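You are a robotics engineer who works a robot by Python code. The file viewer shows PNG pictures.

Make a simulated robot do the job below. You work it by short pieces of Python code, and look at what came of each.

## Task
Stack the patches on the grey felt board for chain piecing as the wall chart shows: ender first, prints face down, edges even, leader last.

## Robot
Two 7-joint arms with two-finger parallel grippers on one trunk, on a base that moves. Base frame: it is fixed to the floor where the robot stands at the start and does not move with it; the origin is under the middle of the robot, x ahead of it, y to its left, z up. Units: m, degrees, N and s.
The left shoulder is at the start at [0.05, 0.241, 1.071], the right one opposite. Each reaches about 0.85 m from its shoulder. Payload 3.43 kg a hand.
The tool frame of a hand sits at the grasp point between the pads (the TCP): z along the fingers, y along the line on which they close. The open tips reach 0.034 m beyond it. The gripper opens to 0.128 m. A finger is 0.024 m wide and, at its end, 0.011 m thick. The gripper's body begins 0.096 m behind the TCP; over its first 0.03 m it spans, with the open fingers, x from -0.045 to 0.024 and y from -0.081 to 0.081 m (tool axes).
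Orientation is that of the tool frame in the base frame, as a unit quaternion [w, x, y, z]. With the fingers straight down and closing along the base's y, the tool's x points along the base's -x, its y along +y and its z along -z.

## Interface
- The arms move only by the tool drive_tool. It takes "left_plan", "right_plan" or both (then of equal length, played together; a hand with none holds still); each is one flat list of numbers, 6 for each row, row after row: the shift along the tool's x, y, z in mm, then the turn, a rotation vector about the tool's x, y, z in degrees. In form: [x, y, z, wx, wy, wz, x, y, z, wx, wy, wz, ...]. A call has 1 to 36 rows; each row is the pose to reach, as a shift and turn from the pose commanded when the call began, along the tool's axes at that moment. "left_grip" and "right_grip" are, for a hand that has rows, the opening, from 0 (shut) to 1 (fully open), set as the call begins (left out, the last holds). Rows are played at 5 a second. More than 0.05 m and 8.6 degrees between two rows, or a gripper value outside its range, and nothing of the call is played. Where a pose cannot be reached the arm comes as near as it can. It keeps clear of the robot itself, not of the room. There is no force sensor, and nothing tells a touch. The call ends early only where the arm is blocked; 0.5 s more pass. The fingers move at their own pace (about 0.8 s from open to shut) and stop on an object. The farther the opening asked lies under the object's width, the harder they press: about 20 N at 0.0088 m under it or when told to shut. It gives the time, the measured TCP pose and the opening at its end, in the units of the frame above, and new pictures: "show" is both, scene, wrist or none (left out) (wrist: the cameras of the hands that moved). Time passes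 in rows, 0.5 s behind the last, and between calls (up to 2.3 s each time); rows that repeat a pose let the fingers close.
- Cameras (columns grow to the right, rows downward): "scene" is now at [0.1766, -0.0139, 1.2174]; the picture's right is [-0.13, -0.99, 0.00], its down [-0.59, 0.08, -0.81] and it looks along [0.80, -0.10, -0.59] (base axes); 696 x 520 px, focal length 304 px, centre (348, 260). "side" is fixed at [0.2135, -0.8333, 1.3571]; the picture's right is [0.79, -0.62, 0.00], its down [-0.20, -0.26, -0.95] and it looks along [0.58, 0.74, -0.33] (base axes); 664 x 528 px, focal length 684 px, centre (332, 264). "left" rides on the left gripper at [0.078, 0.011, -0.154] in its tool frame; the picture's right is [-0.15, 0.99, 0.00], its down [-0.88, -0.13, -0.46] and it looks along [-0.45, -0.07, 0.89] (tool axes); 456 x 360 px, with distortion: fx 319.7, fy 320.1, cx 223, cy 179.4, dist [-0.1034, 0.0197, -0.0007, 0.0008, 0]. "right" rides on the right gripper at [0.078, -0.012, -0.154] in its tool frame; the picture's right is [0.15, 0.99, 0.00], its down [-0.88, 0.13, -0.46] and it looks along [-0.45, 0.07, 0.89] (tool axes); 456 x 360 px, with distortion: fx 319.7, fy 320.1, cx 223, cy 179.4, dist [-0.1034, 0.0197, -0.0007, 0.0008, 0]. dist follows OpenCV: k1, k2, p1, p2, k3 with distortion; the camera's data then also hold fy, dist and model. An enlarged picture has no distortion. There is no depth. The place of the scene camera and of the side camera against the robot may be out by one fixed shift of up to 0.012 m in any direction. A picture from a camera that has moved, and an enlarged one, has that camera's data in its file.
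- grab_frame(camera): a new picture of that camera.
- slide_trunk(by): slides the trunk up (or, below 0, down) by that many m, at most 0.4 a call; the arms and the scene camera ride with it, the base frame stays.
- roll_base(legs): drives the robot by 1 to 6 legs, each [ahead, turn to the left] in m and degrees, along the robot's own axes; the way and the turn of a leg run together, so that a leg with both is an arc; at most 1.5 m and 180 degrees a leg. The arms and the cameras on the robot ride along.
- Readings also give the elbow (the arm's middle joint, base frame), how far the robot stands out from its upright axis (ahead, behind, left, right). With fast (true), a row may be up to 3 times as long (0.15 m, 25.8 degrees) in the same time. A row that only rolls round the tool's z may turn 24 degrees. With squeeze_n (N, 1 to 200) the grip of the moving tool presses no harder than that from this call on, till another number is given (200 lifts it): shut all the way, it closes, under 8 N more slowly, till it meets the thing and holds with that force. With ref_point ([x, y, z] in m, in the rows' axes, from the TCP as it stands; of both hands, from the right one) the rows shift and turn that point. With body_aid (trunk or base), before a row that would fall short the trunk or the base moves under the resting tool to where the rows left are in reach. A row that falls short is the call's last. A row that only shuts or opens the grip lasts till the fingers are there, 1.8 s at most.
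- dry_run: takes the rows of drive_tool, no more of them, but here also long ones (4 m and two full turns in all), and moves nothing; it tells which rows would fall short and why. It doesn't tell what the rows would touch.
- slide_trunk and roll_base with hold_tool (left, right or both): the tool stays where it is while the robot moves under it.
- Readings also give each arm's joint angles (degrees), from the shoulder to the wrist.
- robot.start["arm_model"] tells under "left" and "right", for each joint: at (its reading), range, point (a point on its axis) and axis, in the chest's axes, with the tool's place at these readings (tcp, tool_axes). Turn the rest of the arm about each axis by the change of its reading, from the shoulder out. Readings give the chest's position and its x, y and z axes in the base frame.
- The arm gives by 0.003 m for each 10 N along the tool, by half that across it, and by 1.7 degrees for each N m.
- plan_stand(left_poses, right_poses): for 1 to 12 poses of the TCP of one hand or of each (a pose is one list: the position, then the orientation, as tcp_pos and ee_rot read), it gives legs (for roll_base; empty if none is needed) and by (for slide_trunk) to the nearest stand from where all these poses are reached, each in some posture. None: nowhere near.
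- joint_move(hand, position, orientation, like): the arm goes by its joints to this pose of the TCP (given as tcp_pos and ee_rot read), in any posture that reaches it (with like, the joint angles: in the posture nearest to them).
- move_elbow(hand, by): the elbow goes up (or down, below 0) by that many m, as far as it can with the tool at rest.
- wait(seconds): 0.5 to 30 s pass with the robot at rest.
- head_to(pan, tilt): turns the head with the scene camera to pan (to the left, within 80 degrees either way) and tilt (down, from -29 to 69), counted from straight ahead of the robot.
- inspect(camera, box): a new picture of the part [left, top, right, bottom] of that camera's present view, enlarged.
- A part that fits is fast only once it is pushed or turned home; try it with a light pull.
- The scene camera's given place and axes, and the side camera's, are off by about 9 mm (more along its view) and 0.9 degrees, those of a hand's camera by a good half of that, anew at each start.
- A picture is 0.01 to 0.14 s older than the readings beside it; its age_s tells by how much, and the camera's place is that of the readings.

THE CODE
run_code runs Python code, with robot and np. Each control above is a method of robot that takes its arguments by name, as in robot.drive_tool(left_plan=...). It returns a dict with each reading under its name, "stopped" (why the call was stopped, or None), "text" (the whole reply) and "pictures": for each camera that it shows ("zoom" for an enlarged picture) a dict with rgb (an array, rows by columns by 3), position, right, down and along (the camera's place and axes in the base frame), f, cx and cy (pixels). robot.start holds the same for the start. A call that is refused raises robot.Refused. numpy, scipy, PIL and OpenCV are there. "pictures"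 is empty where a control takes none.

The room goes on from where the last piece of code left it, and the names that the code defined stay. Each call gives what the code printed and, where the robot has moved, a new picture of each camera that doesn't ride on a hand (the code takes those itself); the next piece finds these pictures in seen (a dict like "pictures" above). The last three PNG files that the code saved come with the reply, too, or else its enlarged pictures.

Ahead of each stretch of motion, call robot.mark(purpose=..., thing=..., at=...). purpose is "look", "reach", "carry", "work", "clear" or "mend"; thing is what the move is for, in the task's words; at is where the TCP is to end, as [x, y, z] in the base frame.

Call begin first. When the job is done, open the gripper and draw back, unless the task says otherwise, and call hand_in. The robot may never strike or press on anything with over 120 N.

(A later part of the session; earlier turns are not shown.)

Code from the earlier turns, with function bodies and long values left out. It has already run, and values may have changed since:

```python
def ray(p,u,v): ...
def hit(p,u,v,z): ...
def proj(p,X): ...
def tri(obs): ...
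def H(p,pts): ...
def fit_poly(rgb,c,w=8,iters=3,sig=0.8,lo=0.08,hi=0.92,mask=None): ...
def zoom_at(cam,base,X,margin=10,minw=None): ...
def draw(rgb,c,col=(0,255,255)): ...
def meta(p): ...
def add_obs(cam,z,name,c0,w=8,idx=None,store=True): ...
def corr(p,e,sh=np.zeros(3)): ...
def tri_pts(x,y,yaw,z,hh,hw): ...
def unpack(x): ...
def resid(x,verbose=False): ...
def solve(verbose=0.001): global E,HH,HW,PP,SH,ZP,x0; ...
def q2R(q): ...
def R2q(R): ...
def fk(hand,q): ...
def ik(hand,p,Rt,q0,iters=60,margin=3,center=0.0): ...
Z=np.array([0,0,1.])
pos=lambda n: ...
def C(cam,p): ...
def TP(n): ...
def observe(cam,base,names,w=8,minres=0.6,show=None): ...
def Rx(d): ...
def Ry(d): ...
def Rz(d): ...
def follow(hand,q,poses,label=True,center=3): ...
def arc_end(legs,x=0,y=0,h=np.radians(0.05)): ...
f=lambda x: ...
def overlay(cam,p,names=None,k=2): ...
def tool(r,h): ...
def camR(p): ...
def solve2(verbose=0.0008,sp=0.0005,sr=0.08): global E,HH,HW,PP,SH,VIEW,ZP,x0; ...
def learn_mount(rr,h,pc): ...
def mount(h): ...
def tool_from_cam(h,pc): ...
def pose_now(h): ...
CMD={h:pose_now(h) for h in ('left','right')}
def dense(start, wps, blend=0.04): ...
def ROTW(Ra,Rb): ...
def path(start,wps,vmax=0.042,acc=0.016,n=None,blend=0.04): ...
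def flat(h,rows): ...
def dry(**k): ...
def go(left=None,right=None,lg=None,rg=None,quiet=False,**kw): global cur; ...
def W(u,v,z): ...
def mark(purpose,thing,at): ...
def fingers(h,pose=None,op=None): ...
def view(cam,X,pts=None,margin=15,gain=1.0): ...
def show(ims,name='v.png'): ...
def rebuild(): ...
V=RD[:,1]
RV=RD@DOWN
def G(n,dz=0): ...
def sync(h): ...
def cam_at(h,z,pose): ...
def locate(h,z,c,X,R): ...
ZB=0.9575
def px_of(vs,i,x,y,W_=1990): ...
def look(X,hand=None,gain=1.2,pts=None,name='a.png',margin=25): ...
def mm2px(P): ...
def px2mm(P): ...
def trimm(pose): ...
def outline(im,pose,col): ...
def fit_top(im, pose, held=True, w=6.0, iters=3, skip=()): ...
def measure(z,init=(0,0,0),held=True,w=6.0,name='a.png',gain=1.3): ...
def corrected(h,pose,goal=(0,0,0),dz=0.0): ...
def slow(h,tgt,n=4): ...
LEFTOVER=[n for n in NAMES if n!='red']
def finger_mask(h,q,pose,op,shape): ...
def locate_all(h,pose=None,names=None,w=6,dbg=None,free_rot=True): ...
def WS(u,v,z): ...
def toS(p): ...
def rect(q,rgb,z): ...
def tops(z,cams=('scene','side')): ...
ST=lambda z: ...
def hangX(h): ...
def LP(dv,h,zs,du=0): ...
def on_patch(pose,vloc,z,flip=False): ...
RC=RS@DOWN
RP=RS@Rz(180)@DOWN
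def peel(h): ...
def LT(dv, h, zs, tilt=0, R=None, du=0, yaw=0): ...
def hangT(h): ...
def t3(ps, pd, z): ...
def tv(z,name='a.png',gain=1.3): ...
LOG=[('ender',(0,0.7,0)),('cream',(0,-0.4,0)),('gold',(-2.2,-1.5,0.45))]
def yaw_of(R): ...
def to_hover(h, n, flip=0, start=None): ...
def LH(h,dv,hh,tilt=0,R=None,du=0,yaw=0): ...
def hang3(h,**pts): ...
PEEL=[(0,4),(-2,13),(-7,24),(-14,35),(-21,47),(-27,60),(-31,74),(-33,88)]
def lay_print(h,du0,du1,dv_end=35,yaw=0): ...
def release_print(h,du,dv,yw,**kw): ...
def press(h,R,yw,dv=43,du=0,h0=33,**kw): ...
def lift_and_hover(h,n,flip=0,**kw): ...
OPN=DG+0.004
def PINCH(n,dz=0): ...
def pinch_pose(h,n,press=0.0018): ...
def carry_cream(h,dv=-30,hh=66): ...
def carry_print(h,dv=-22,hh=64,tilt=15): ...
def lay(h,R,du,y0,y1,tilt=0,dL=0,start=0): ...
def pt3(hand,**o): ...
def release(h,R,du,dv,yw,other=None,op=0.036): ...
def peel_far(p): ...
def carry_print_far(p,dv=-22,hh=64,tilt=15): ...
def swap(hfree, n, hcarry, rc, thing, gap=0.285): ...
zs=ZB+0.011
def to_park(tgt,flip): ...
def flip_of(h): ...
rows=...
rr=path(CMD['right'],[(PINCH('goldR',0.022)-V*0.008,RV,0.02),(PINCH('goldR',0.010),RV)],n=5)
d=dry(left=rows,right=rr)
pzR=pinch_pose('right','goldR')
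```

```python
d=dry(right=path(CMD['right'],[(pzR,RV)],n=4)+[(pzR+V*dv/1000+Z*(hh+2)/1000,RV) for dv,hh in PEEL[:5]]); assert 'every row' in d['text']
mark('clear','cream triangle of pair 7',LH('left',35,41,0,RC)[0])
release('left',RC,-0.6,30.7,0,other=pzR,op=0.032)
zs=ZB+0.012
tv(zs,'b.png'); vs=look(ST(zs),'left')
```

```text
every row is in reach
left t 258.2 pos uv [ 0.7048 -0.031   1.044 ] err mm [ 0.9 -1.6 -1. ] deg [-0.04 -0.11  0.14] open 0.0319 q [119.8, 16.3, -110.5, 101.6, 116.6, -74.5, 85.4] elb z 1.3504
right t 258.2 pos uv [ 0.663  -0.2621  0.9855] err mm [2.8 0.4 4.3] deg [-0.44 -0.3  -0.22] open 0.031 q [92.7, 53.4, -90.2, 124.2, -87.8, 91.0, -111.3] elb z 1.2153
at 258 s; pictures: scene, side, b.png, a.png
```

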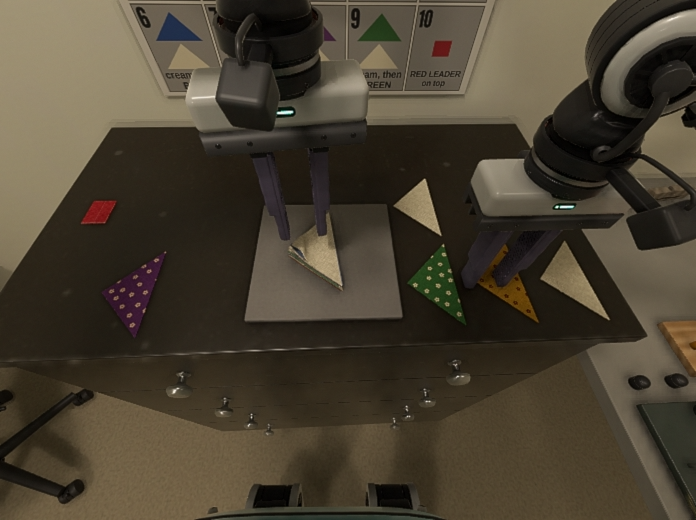

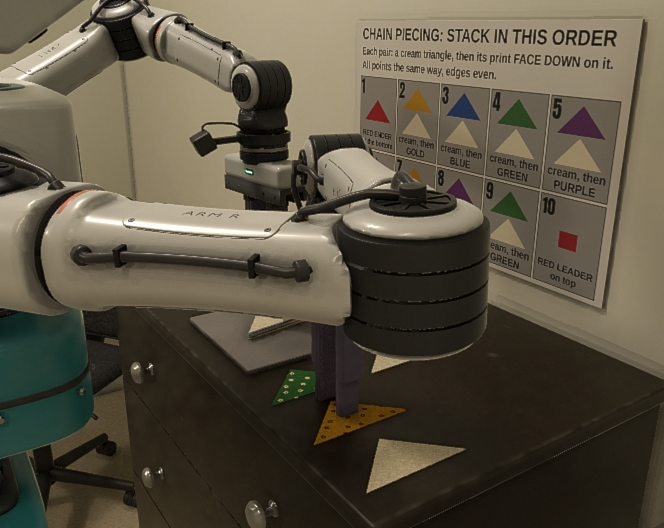

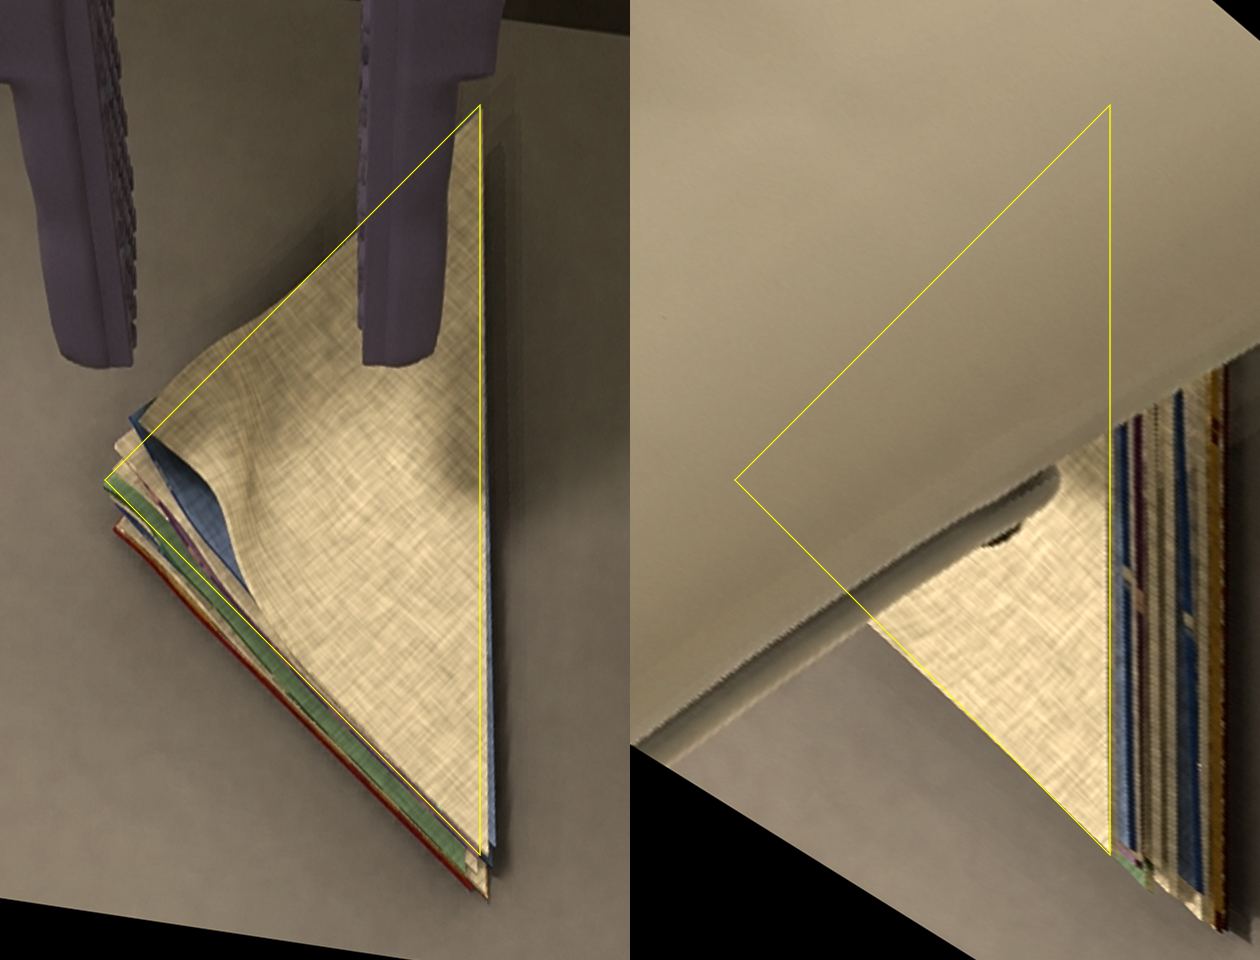

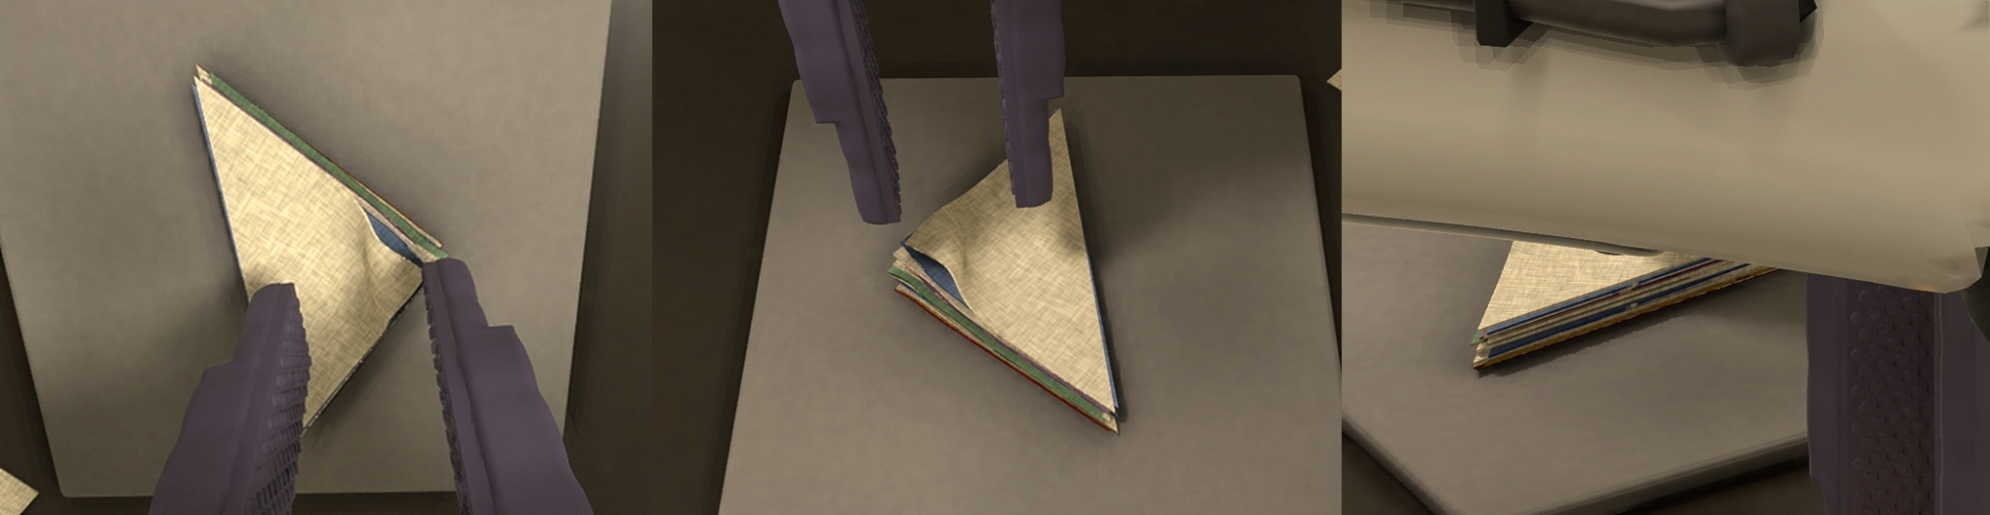

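```python
LOG.append(('cream',(-0.3,-0.3,0.2)))
parkL=PINCH('purpL',0.035)+V*0.04
p,R=CMD['left']; rl=path((p,R),[(p+V*0.04+Z*0.012,R,0.03),(parkL+Z*0.02-V*0.03,RV,0.04),(parkL,RV)]); d=dry(left=rl); assert 'every row' in d['text']
mark('reach','purple print of pair 8',parkL)
go(left=rl,right=[(pzR,RV)],lg=OPN,rg=0.0)
LEFTOVER.remove('goldR')
X=np.array([*TP('goldR')]); show([view(c_,X,None,gain=1.3,margin=20)[1] for c_ in ('right','scene','side')],'c.png')
rr=carry_print('right'); print(len(rr)); d=dry(right=rr)
```

```text
every row is in reach
left t 260.5 pos uv [0.6616 0.2572 1.0171] err mm [ 0.4 -0.  -1.5] deg [ 0.02 -0.03  0.11] open 0.0311 q [128.5, 73.2, -122.5, 126.4, 101.2, -87.7, 52.4] elb z 1.2633
right t 260.5 pos uv [ 0.6611 -0.2635  0.9857] err mm [ 1.  -1.   4.5] deg [-0.14 -0.41 -0.42] open 0.0021 q [92.9, 53.8, -90.0, 124.5, -87.6, 91.0, -111.3] elb z 1.2162
30
every row is in reach
at 261 s; pictures: scene, side, c.png
```

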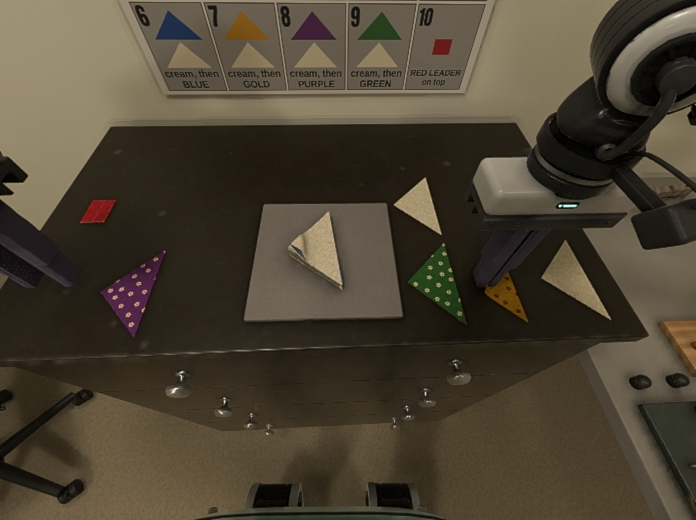

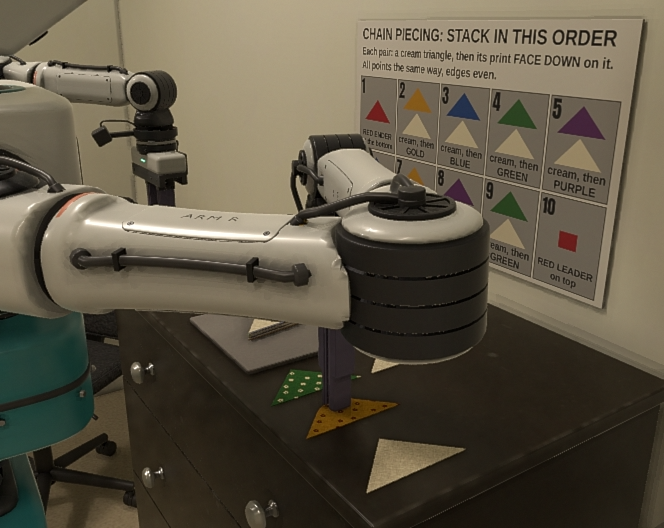

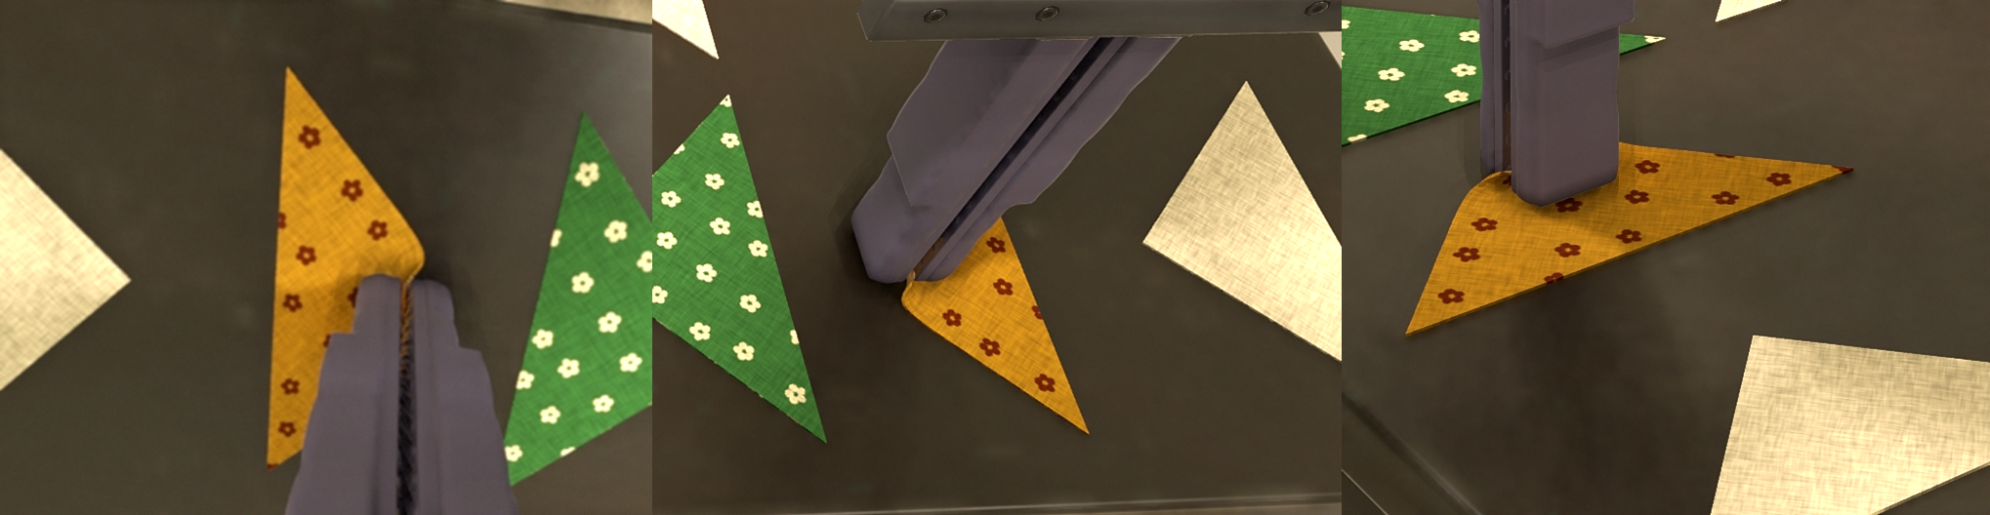

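```python
mark('carry','gold print of pair 7',rr[-1][0])
go(right=rr)
vs=look(hangT('right'),'right',margin=10,gain=1.4)
```

```text
right t 267.0 pos uv [ 0.7124 -0.08    1.065 ] err mm [ 1.7  0.1 -0.8] deg [ 0.16 -0.13  0.05] open 0.002 q [114.4, 5.1, -102.0, 90.1, -70.2, 95.3, 71.8] elb z 1.3305
at 267 s; pictures: scene, side, a.png
```

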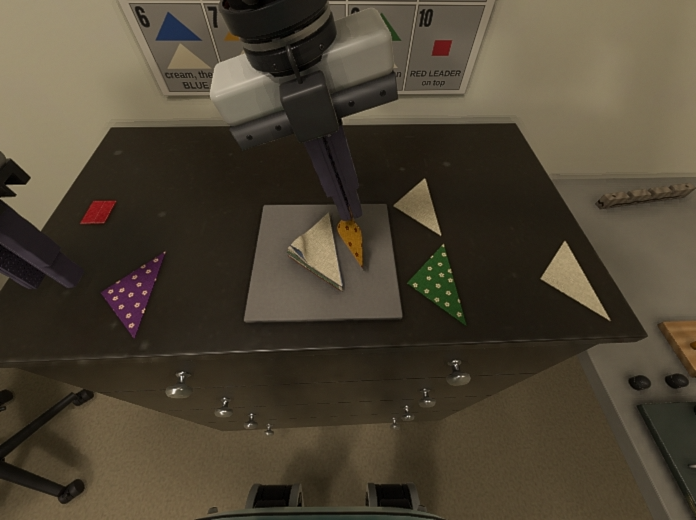

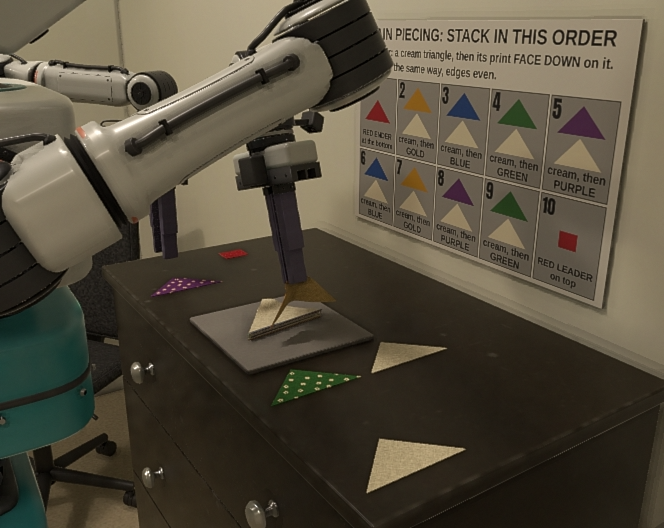

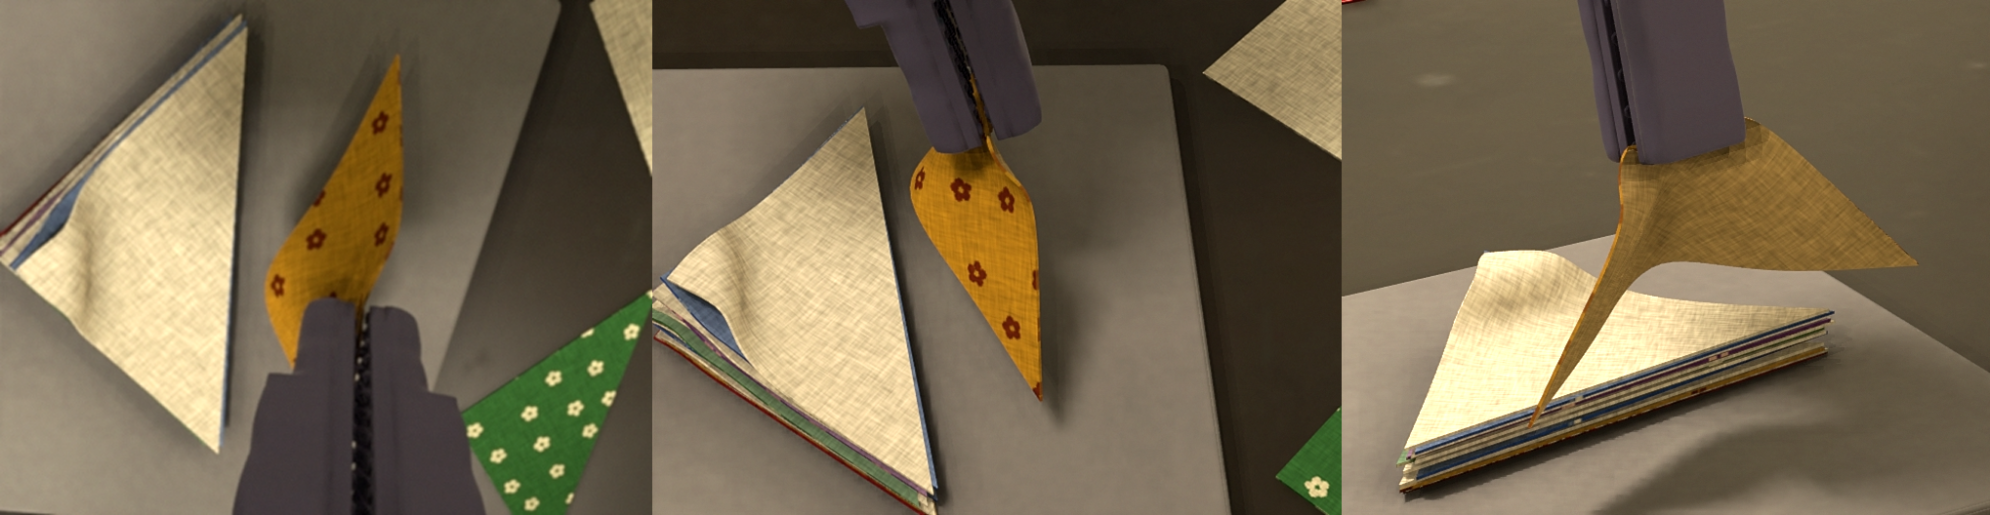

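```python
hang3('right',near={'s':(1042,402),'d':(1529,428)},far={'d':(1917,263),'h':(398,54)},mid={'s':(910,188),'h':(265,297)})
seq=((-26,60,21,-2),(-29,54,27,-4),(-30,47,32,-6),(-28,39,34,-8),(-22,32.5,34,-10),(-13,30,33,-12),(-4,28.5,30,-13),(4,26,25,-14),(11,22.5,19,-14.5),(16,19,13,-15),(19.5,16,8,-15),(21,14.5,4,-15))
rows=[LH('right',dv,hh,t,RP,-1.6,yw) for dv,hh,t,yw in seq]
d=dry(right=rows); assert 'every row' in d['text']
mark('carry','gold print of pair 7',LH('right',31,14,0,RP)[0])
go(right=rows)
tv(zs+0.001,gain=1.6); vs=look(ST(zs),'right',name='b.png',gain=1.4)
```

```text
near [-48.   -7.3 -52.8] dist 72 res [0.1 0.1]
far [ 61.2 -12.5 -40.3] dist 74 res [0.6 0.6]
mid [  1.9  16.4 -29.6] dist 34 res [0.5 0.5]
every row is in reach
right t 269.8 pos uv [ 0.7063 -0.0427  1.0181] err mm [0.6 1.2 0.7] deg [0.01 0.02 0.03] open 0.002 q [108.8, 6.3, -102.8, 91.9, -71.5, 83.3, 87.9] elb z 1.3008
at 270 s; pictures: scene, side, a.png, b.png
```

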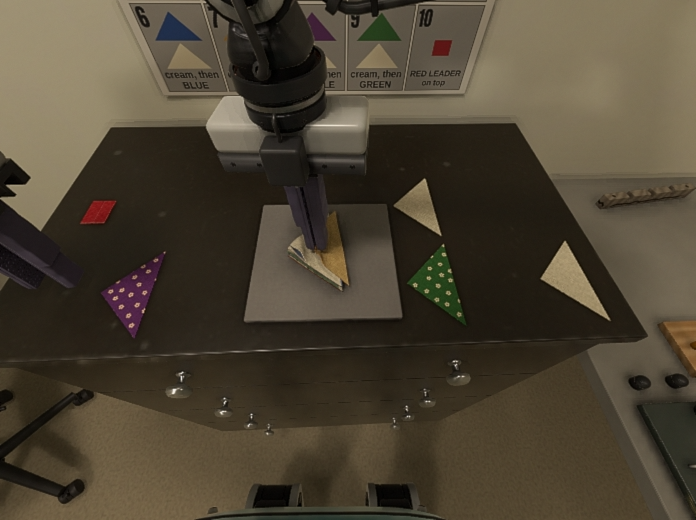

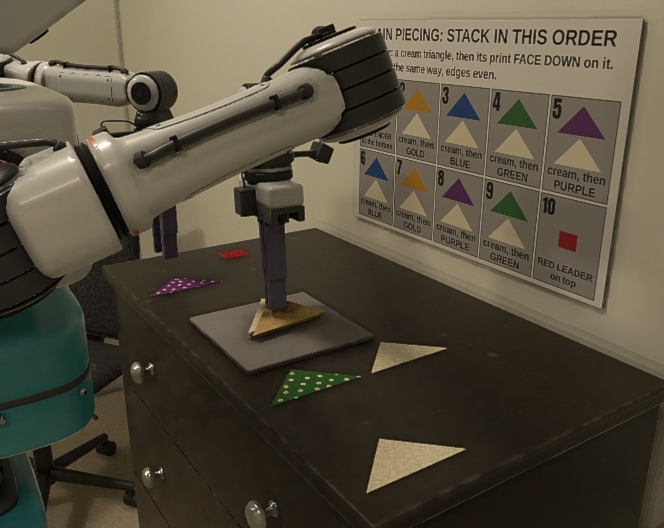

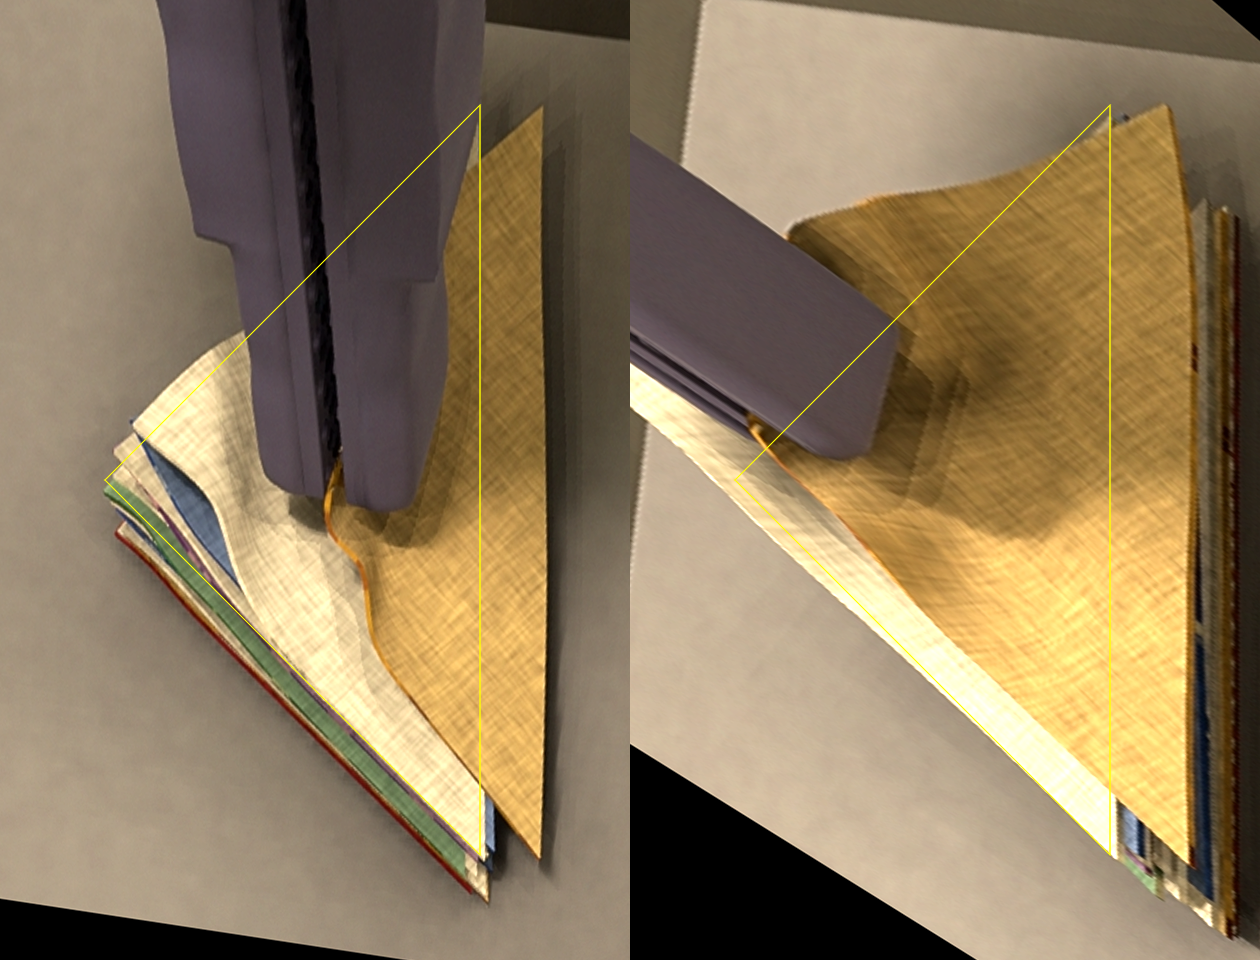

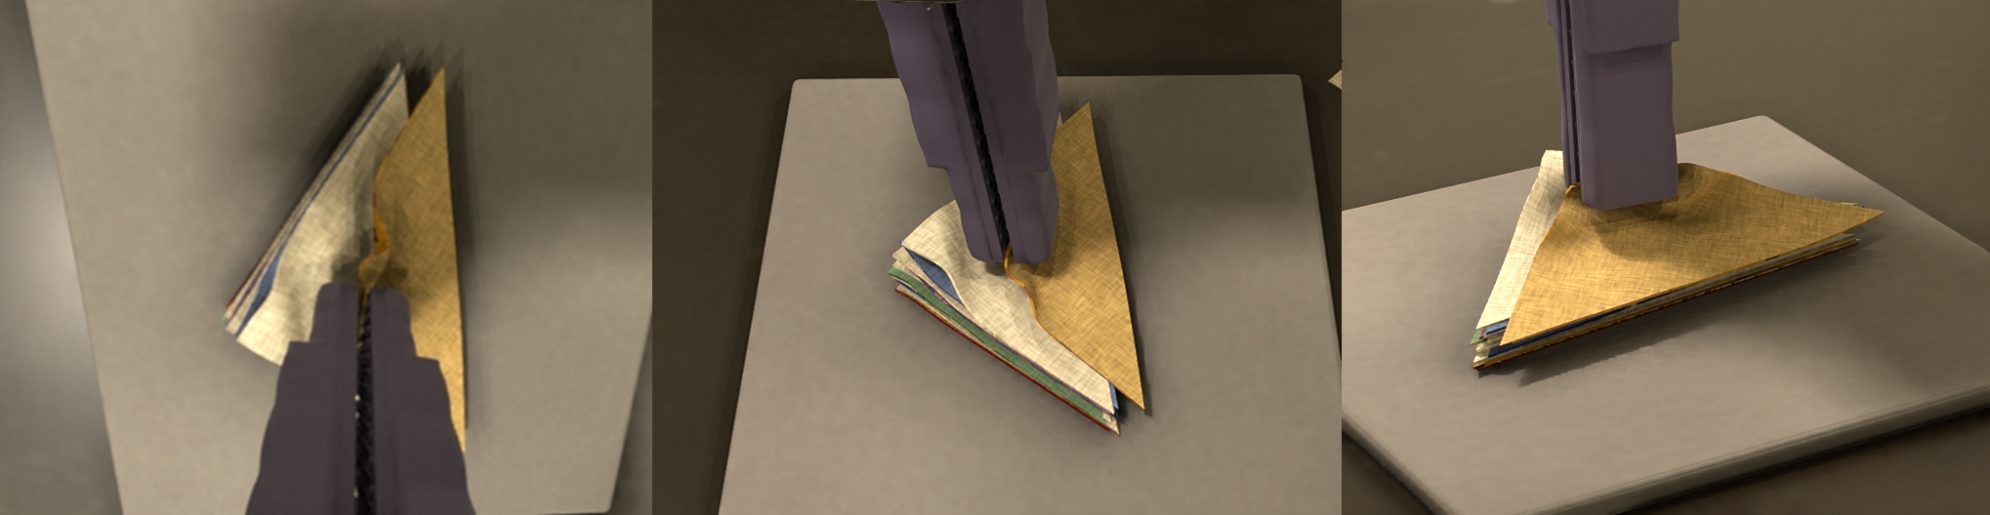

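```python
rows=[LH('right',dv,14.3,t,RP,-1.6,-15) for dv,t in ((23,3),(25.7,2),(28.2,1),(29.5,0))]
go(right=rows)
tv(zs+0.001,gain=1.6)
```

```text
right t 270.8 pos uv [ 0.707  -0.0369  1.0177] err mm [2.6 0.9 0.4] deg [-0.13 -0.16  0.02] open 0.002 q [108.3, 8.6, -101.9, 94.5, -72.6, 80.1, 88.6] elb z 1.2973
at 271 s; pictures: scene, side, a.png
```

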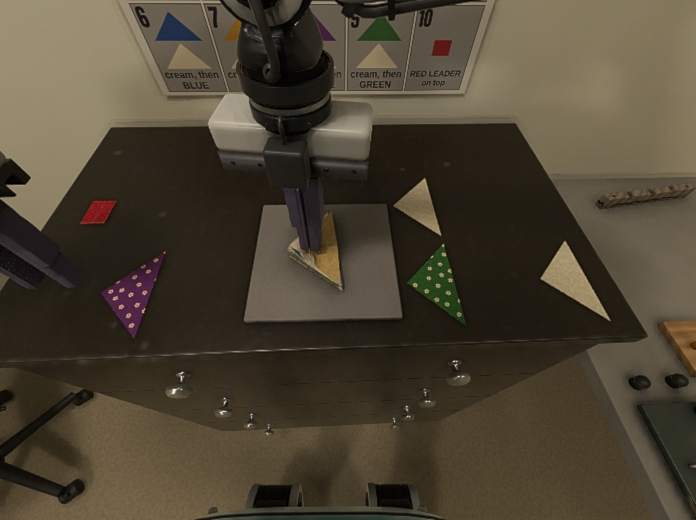

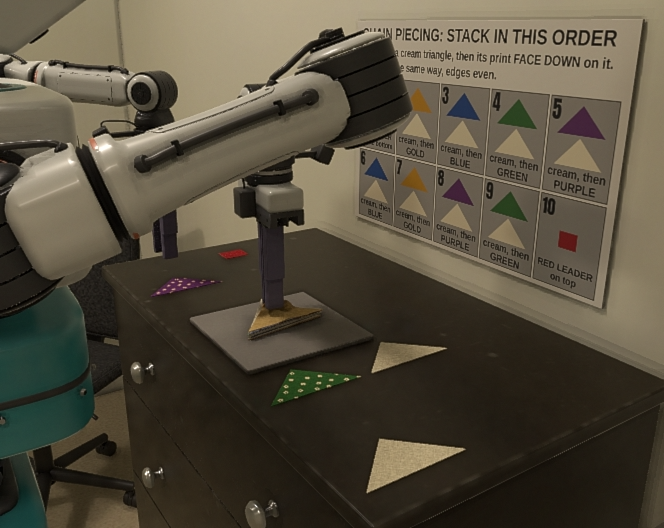

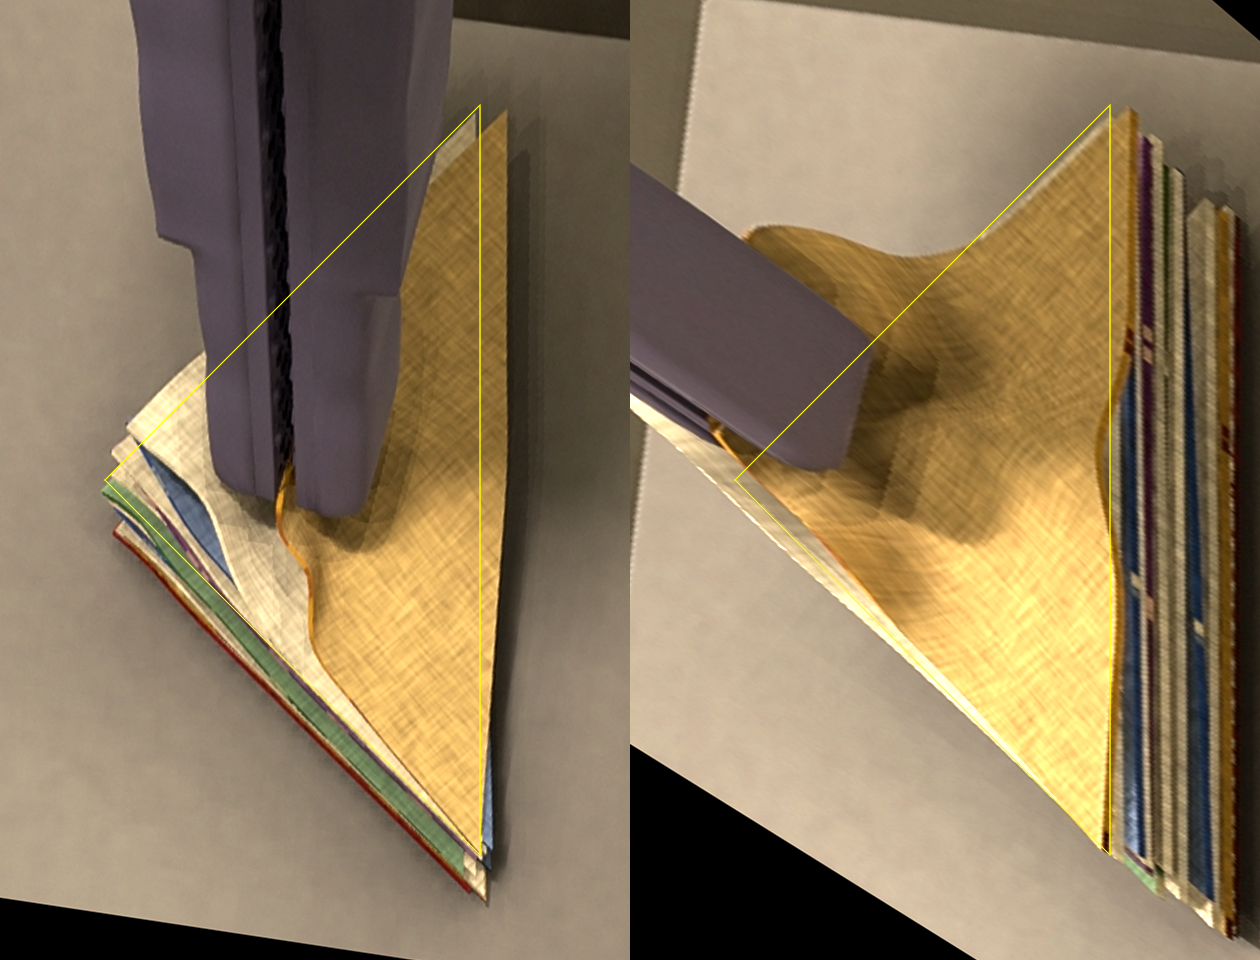

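```python
go(right=[LH('right',29.9,14.8,0,RP,-1.8,-12),LH('right',30.1,15,0,RP,-2.1,-10)])
tv(zs+0.001,gain=1.6)
```

```text
right t 271.5 pos uv [ 0.7052 -0.0364  1.0193] err mm [1.4 0.9 1.3] deg [ 0.05 -0.03 -0.17] open 0.002 q [108.0, 8.6, -101.3, 94.5, -72.8, 80.5, 84.2] elb z 1.2983
at 272 s; pictures: scene, side, a.png
```

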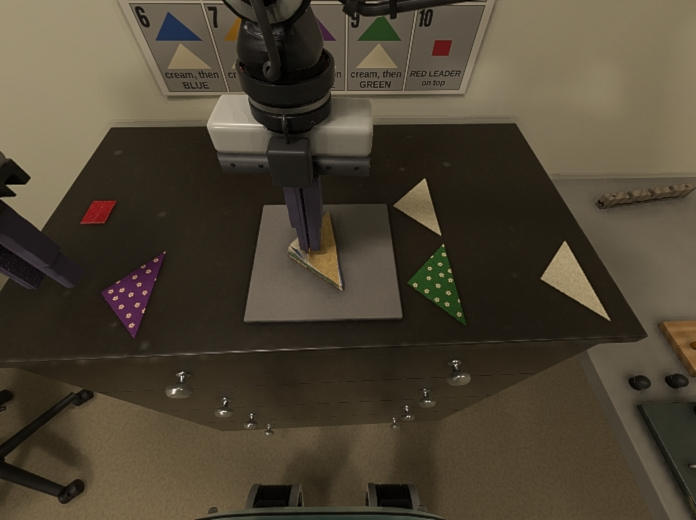

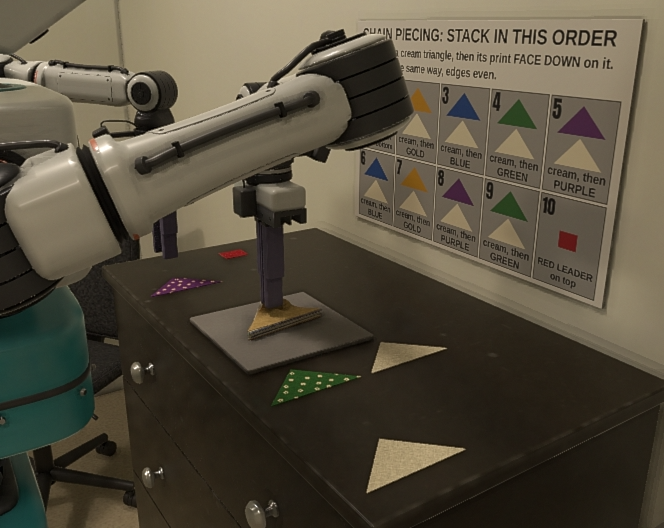

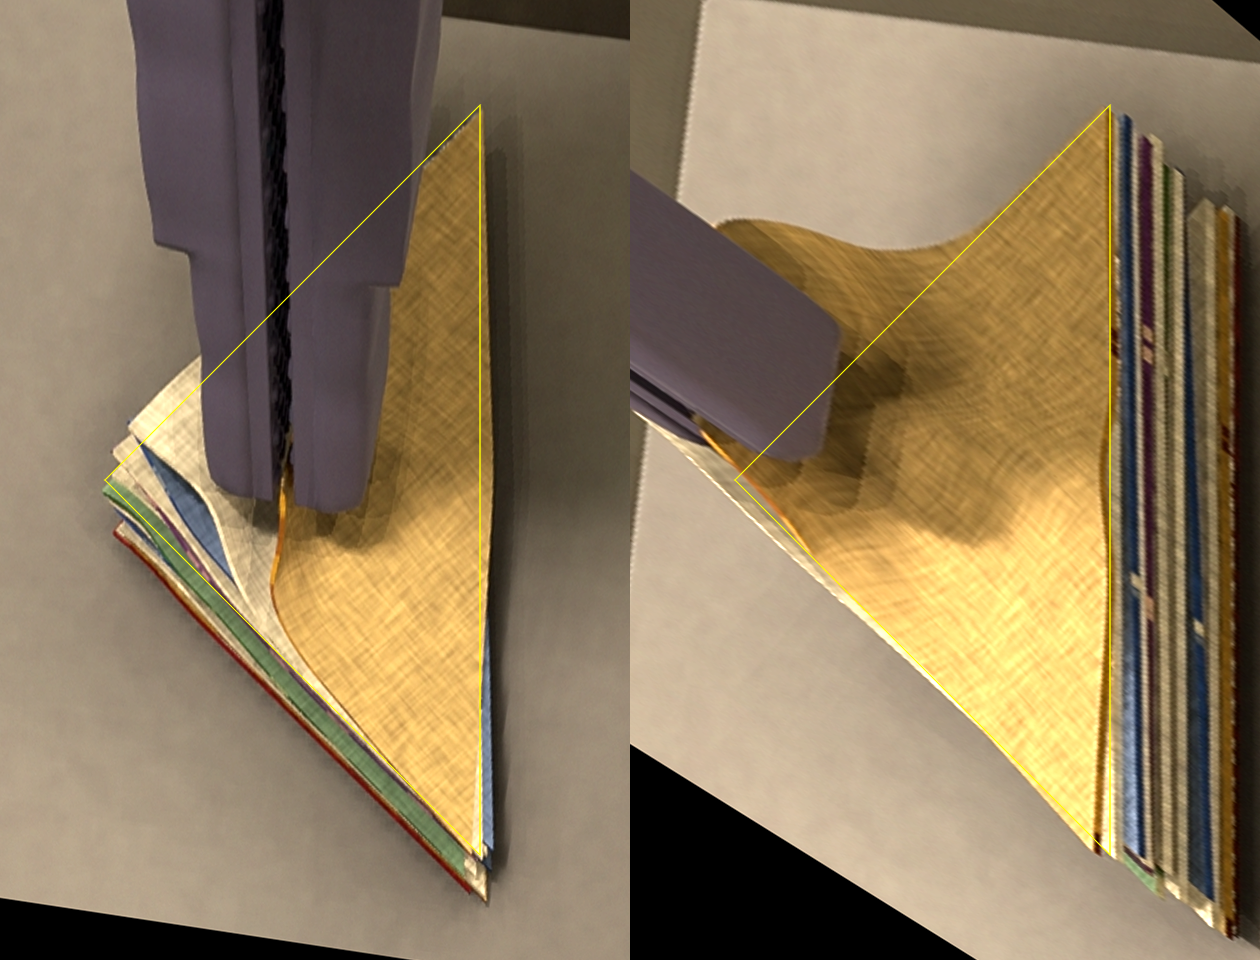

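```python
mark('clear','gold print of pair 7',LH('right',30,39,0,RP)[0])
p,R_=CMD['right']
rows=[(p,R_),(p+Z*0.002,R_),LH('right',30.5,27,0,RP,-2,-9),LH('right',30,40,0,RP,-1,-6)]
go(right=rows,rg=0.032)
zs=ZB+0.013
tv(zs,'b.png',gain=1.6)
TIP=lambda:np.array([WS(0,0.06,zs),WS(0,0.04,zs+0.028),WS(-0.02,0.025,zs),WS(0.02,0.025,zs)])
vs=look(TIP(),'right',margin=10,name='c.png',gain=1.5)
```

```text
right t 273.3 pos uv [ 0.7065 -0.0369  1.043 ] err mm [ 1.6  0.3 -0. ] deg [-0.06 -0.11  0.01] open 0.0318 q [110.7, 8.9, -99.8, 93.4, -70.0, 82.8, 78.7] elb z 1.3089
at 273 s; pictures: scene, side, b.png, c.png
```

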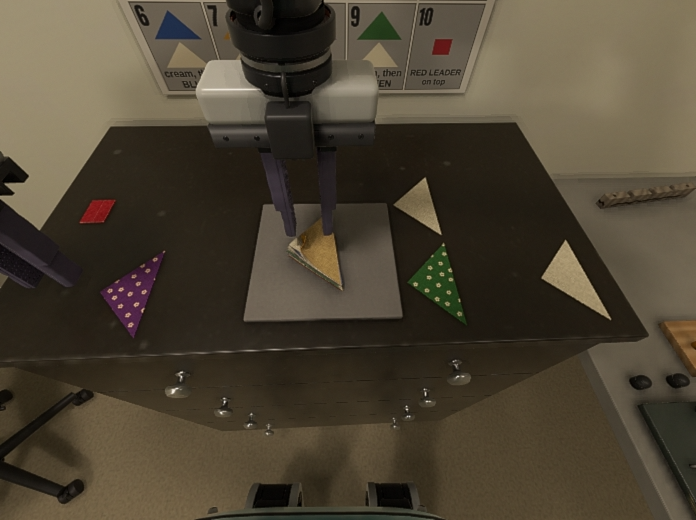

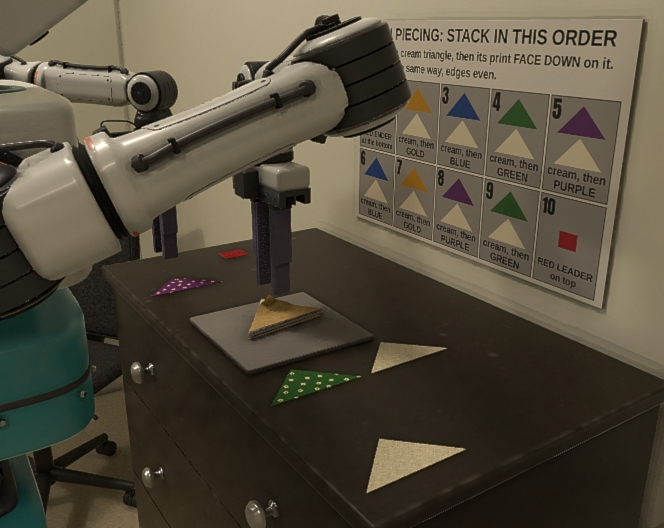

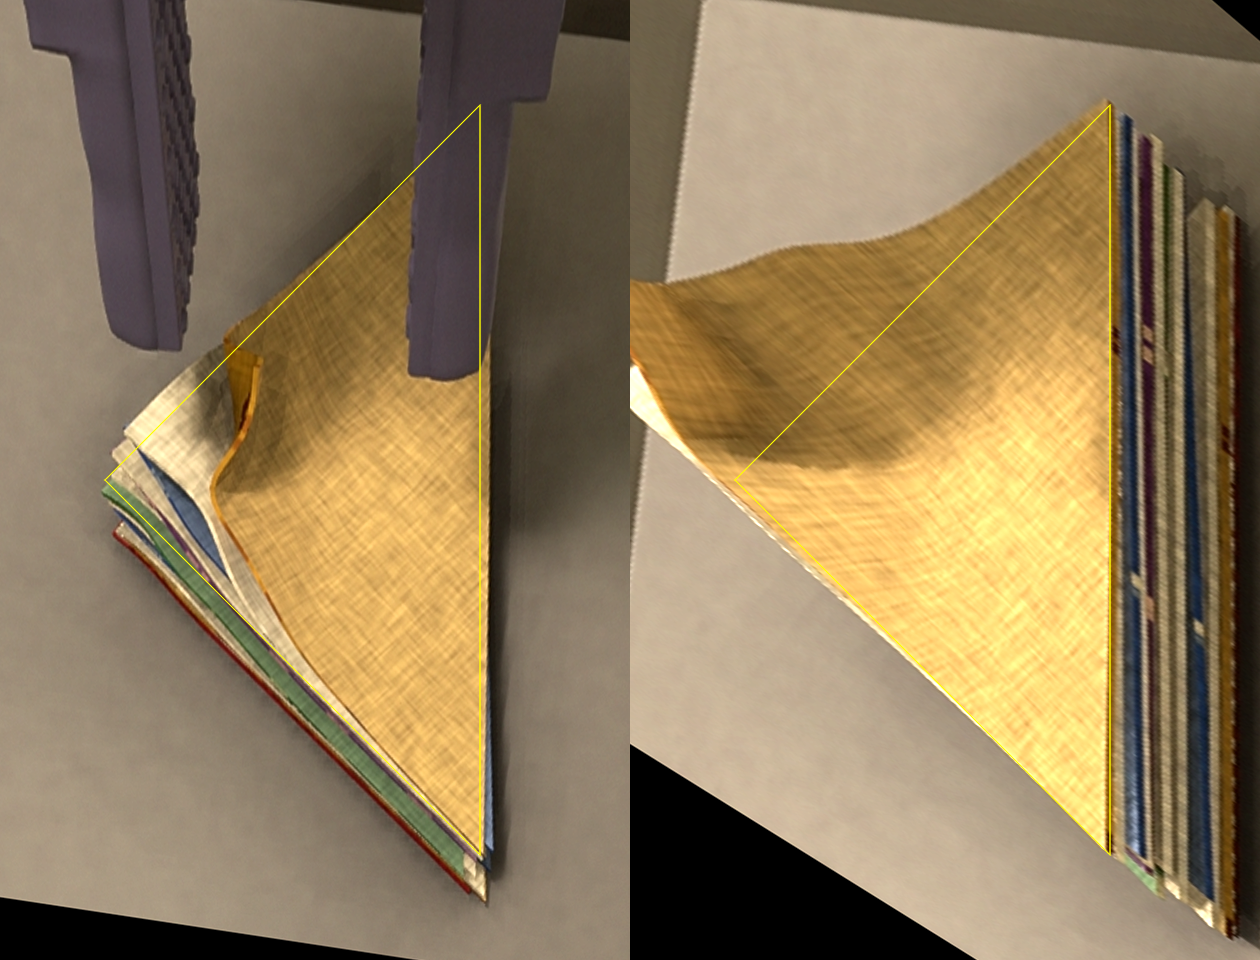

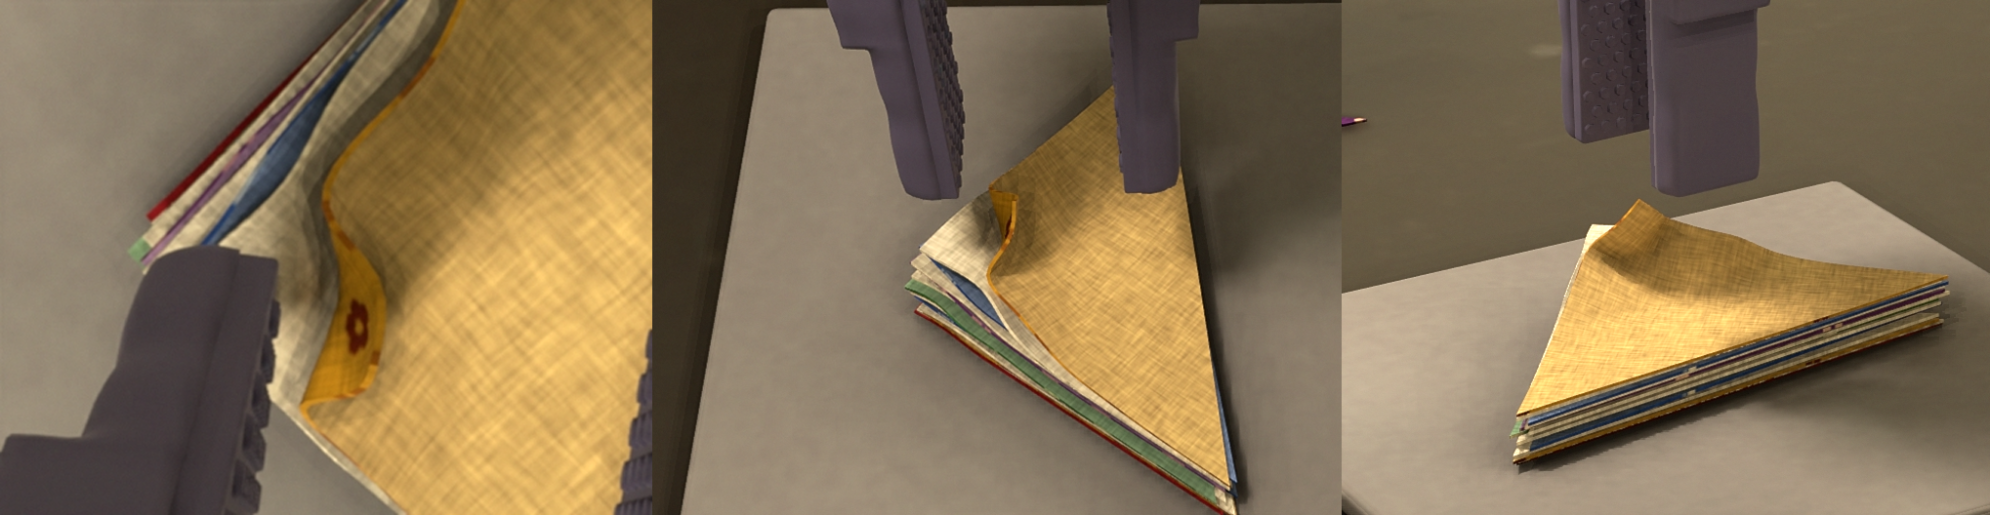

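```python
pt3('right',h=(372,390),s=(1018,196),d=(1640,200))
mark('work','gold print: smooth its point flat',LH('right',45,-1,0,RP,0,0)[0])
rows=[LH('right',a,b,0,RP,c,y) for a,b,c,y in ((25,40,-0.5,-4),(21,38,0,-2),(19,33,0,0),(18.5,24,0,0),(19.5,17,0,0),(22.5,13.5,0,0),(27,14,0,0),(31.5,16,0,0),(36,17,0,0),(40,15.5,0,0),(42.7,12,0,0),(44.3,7,0,0.3),(45.0,2.5,0,0.6),(45.2,-1,0,0.8))]
go(right=rows,rg=0.0)
m=measure(zs+0.001,(0,0,0.5),w=4,gain=1.5)
```

```text
[-3.  35.8 27. ] [1.5 0.9 1.1]
right t 276.5 pos uv [ 0.705  -0.0207  1.0043] err mm [0.8 1.3 1.3] deg [-0.07 -0.16 -0.31] open 0.0002 q [106.3, 5.7, -101.8, 92.4, -74.2, 79.6, 74.4] elb z 1.2884
scene u,v,yaw [-1.38  1.66 -0.  ] inliers [1.0, 0.8, 1.0]
side u,v,yaw [-0.89  1.86 -0.39] inliers [1.0, 1.0, 0.5]
at 277 s; pictures: scene, side, a.png
```

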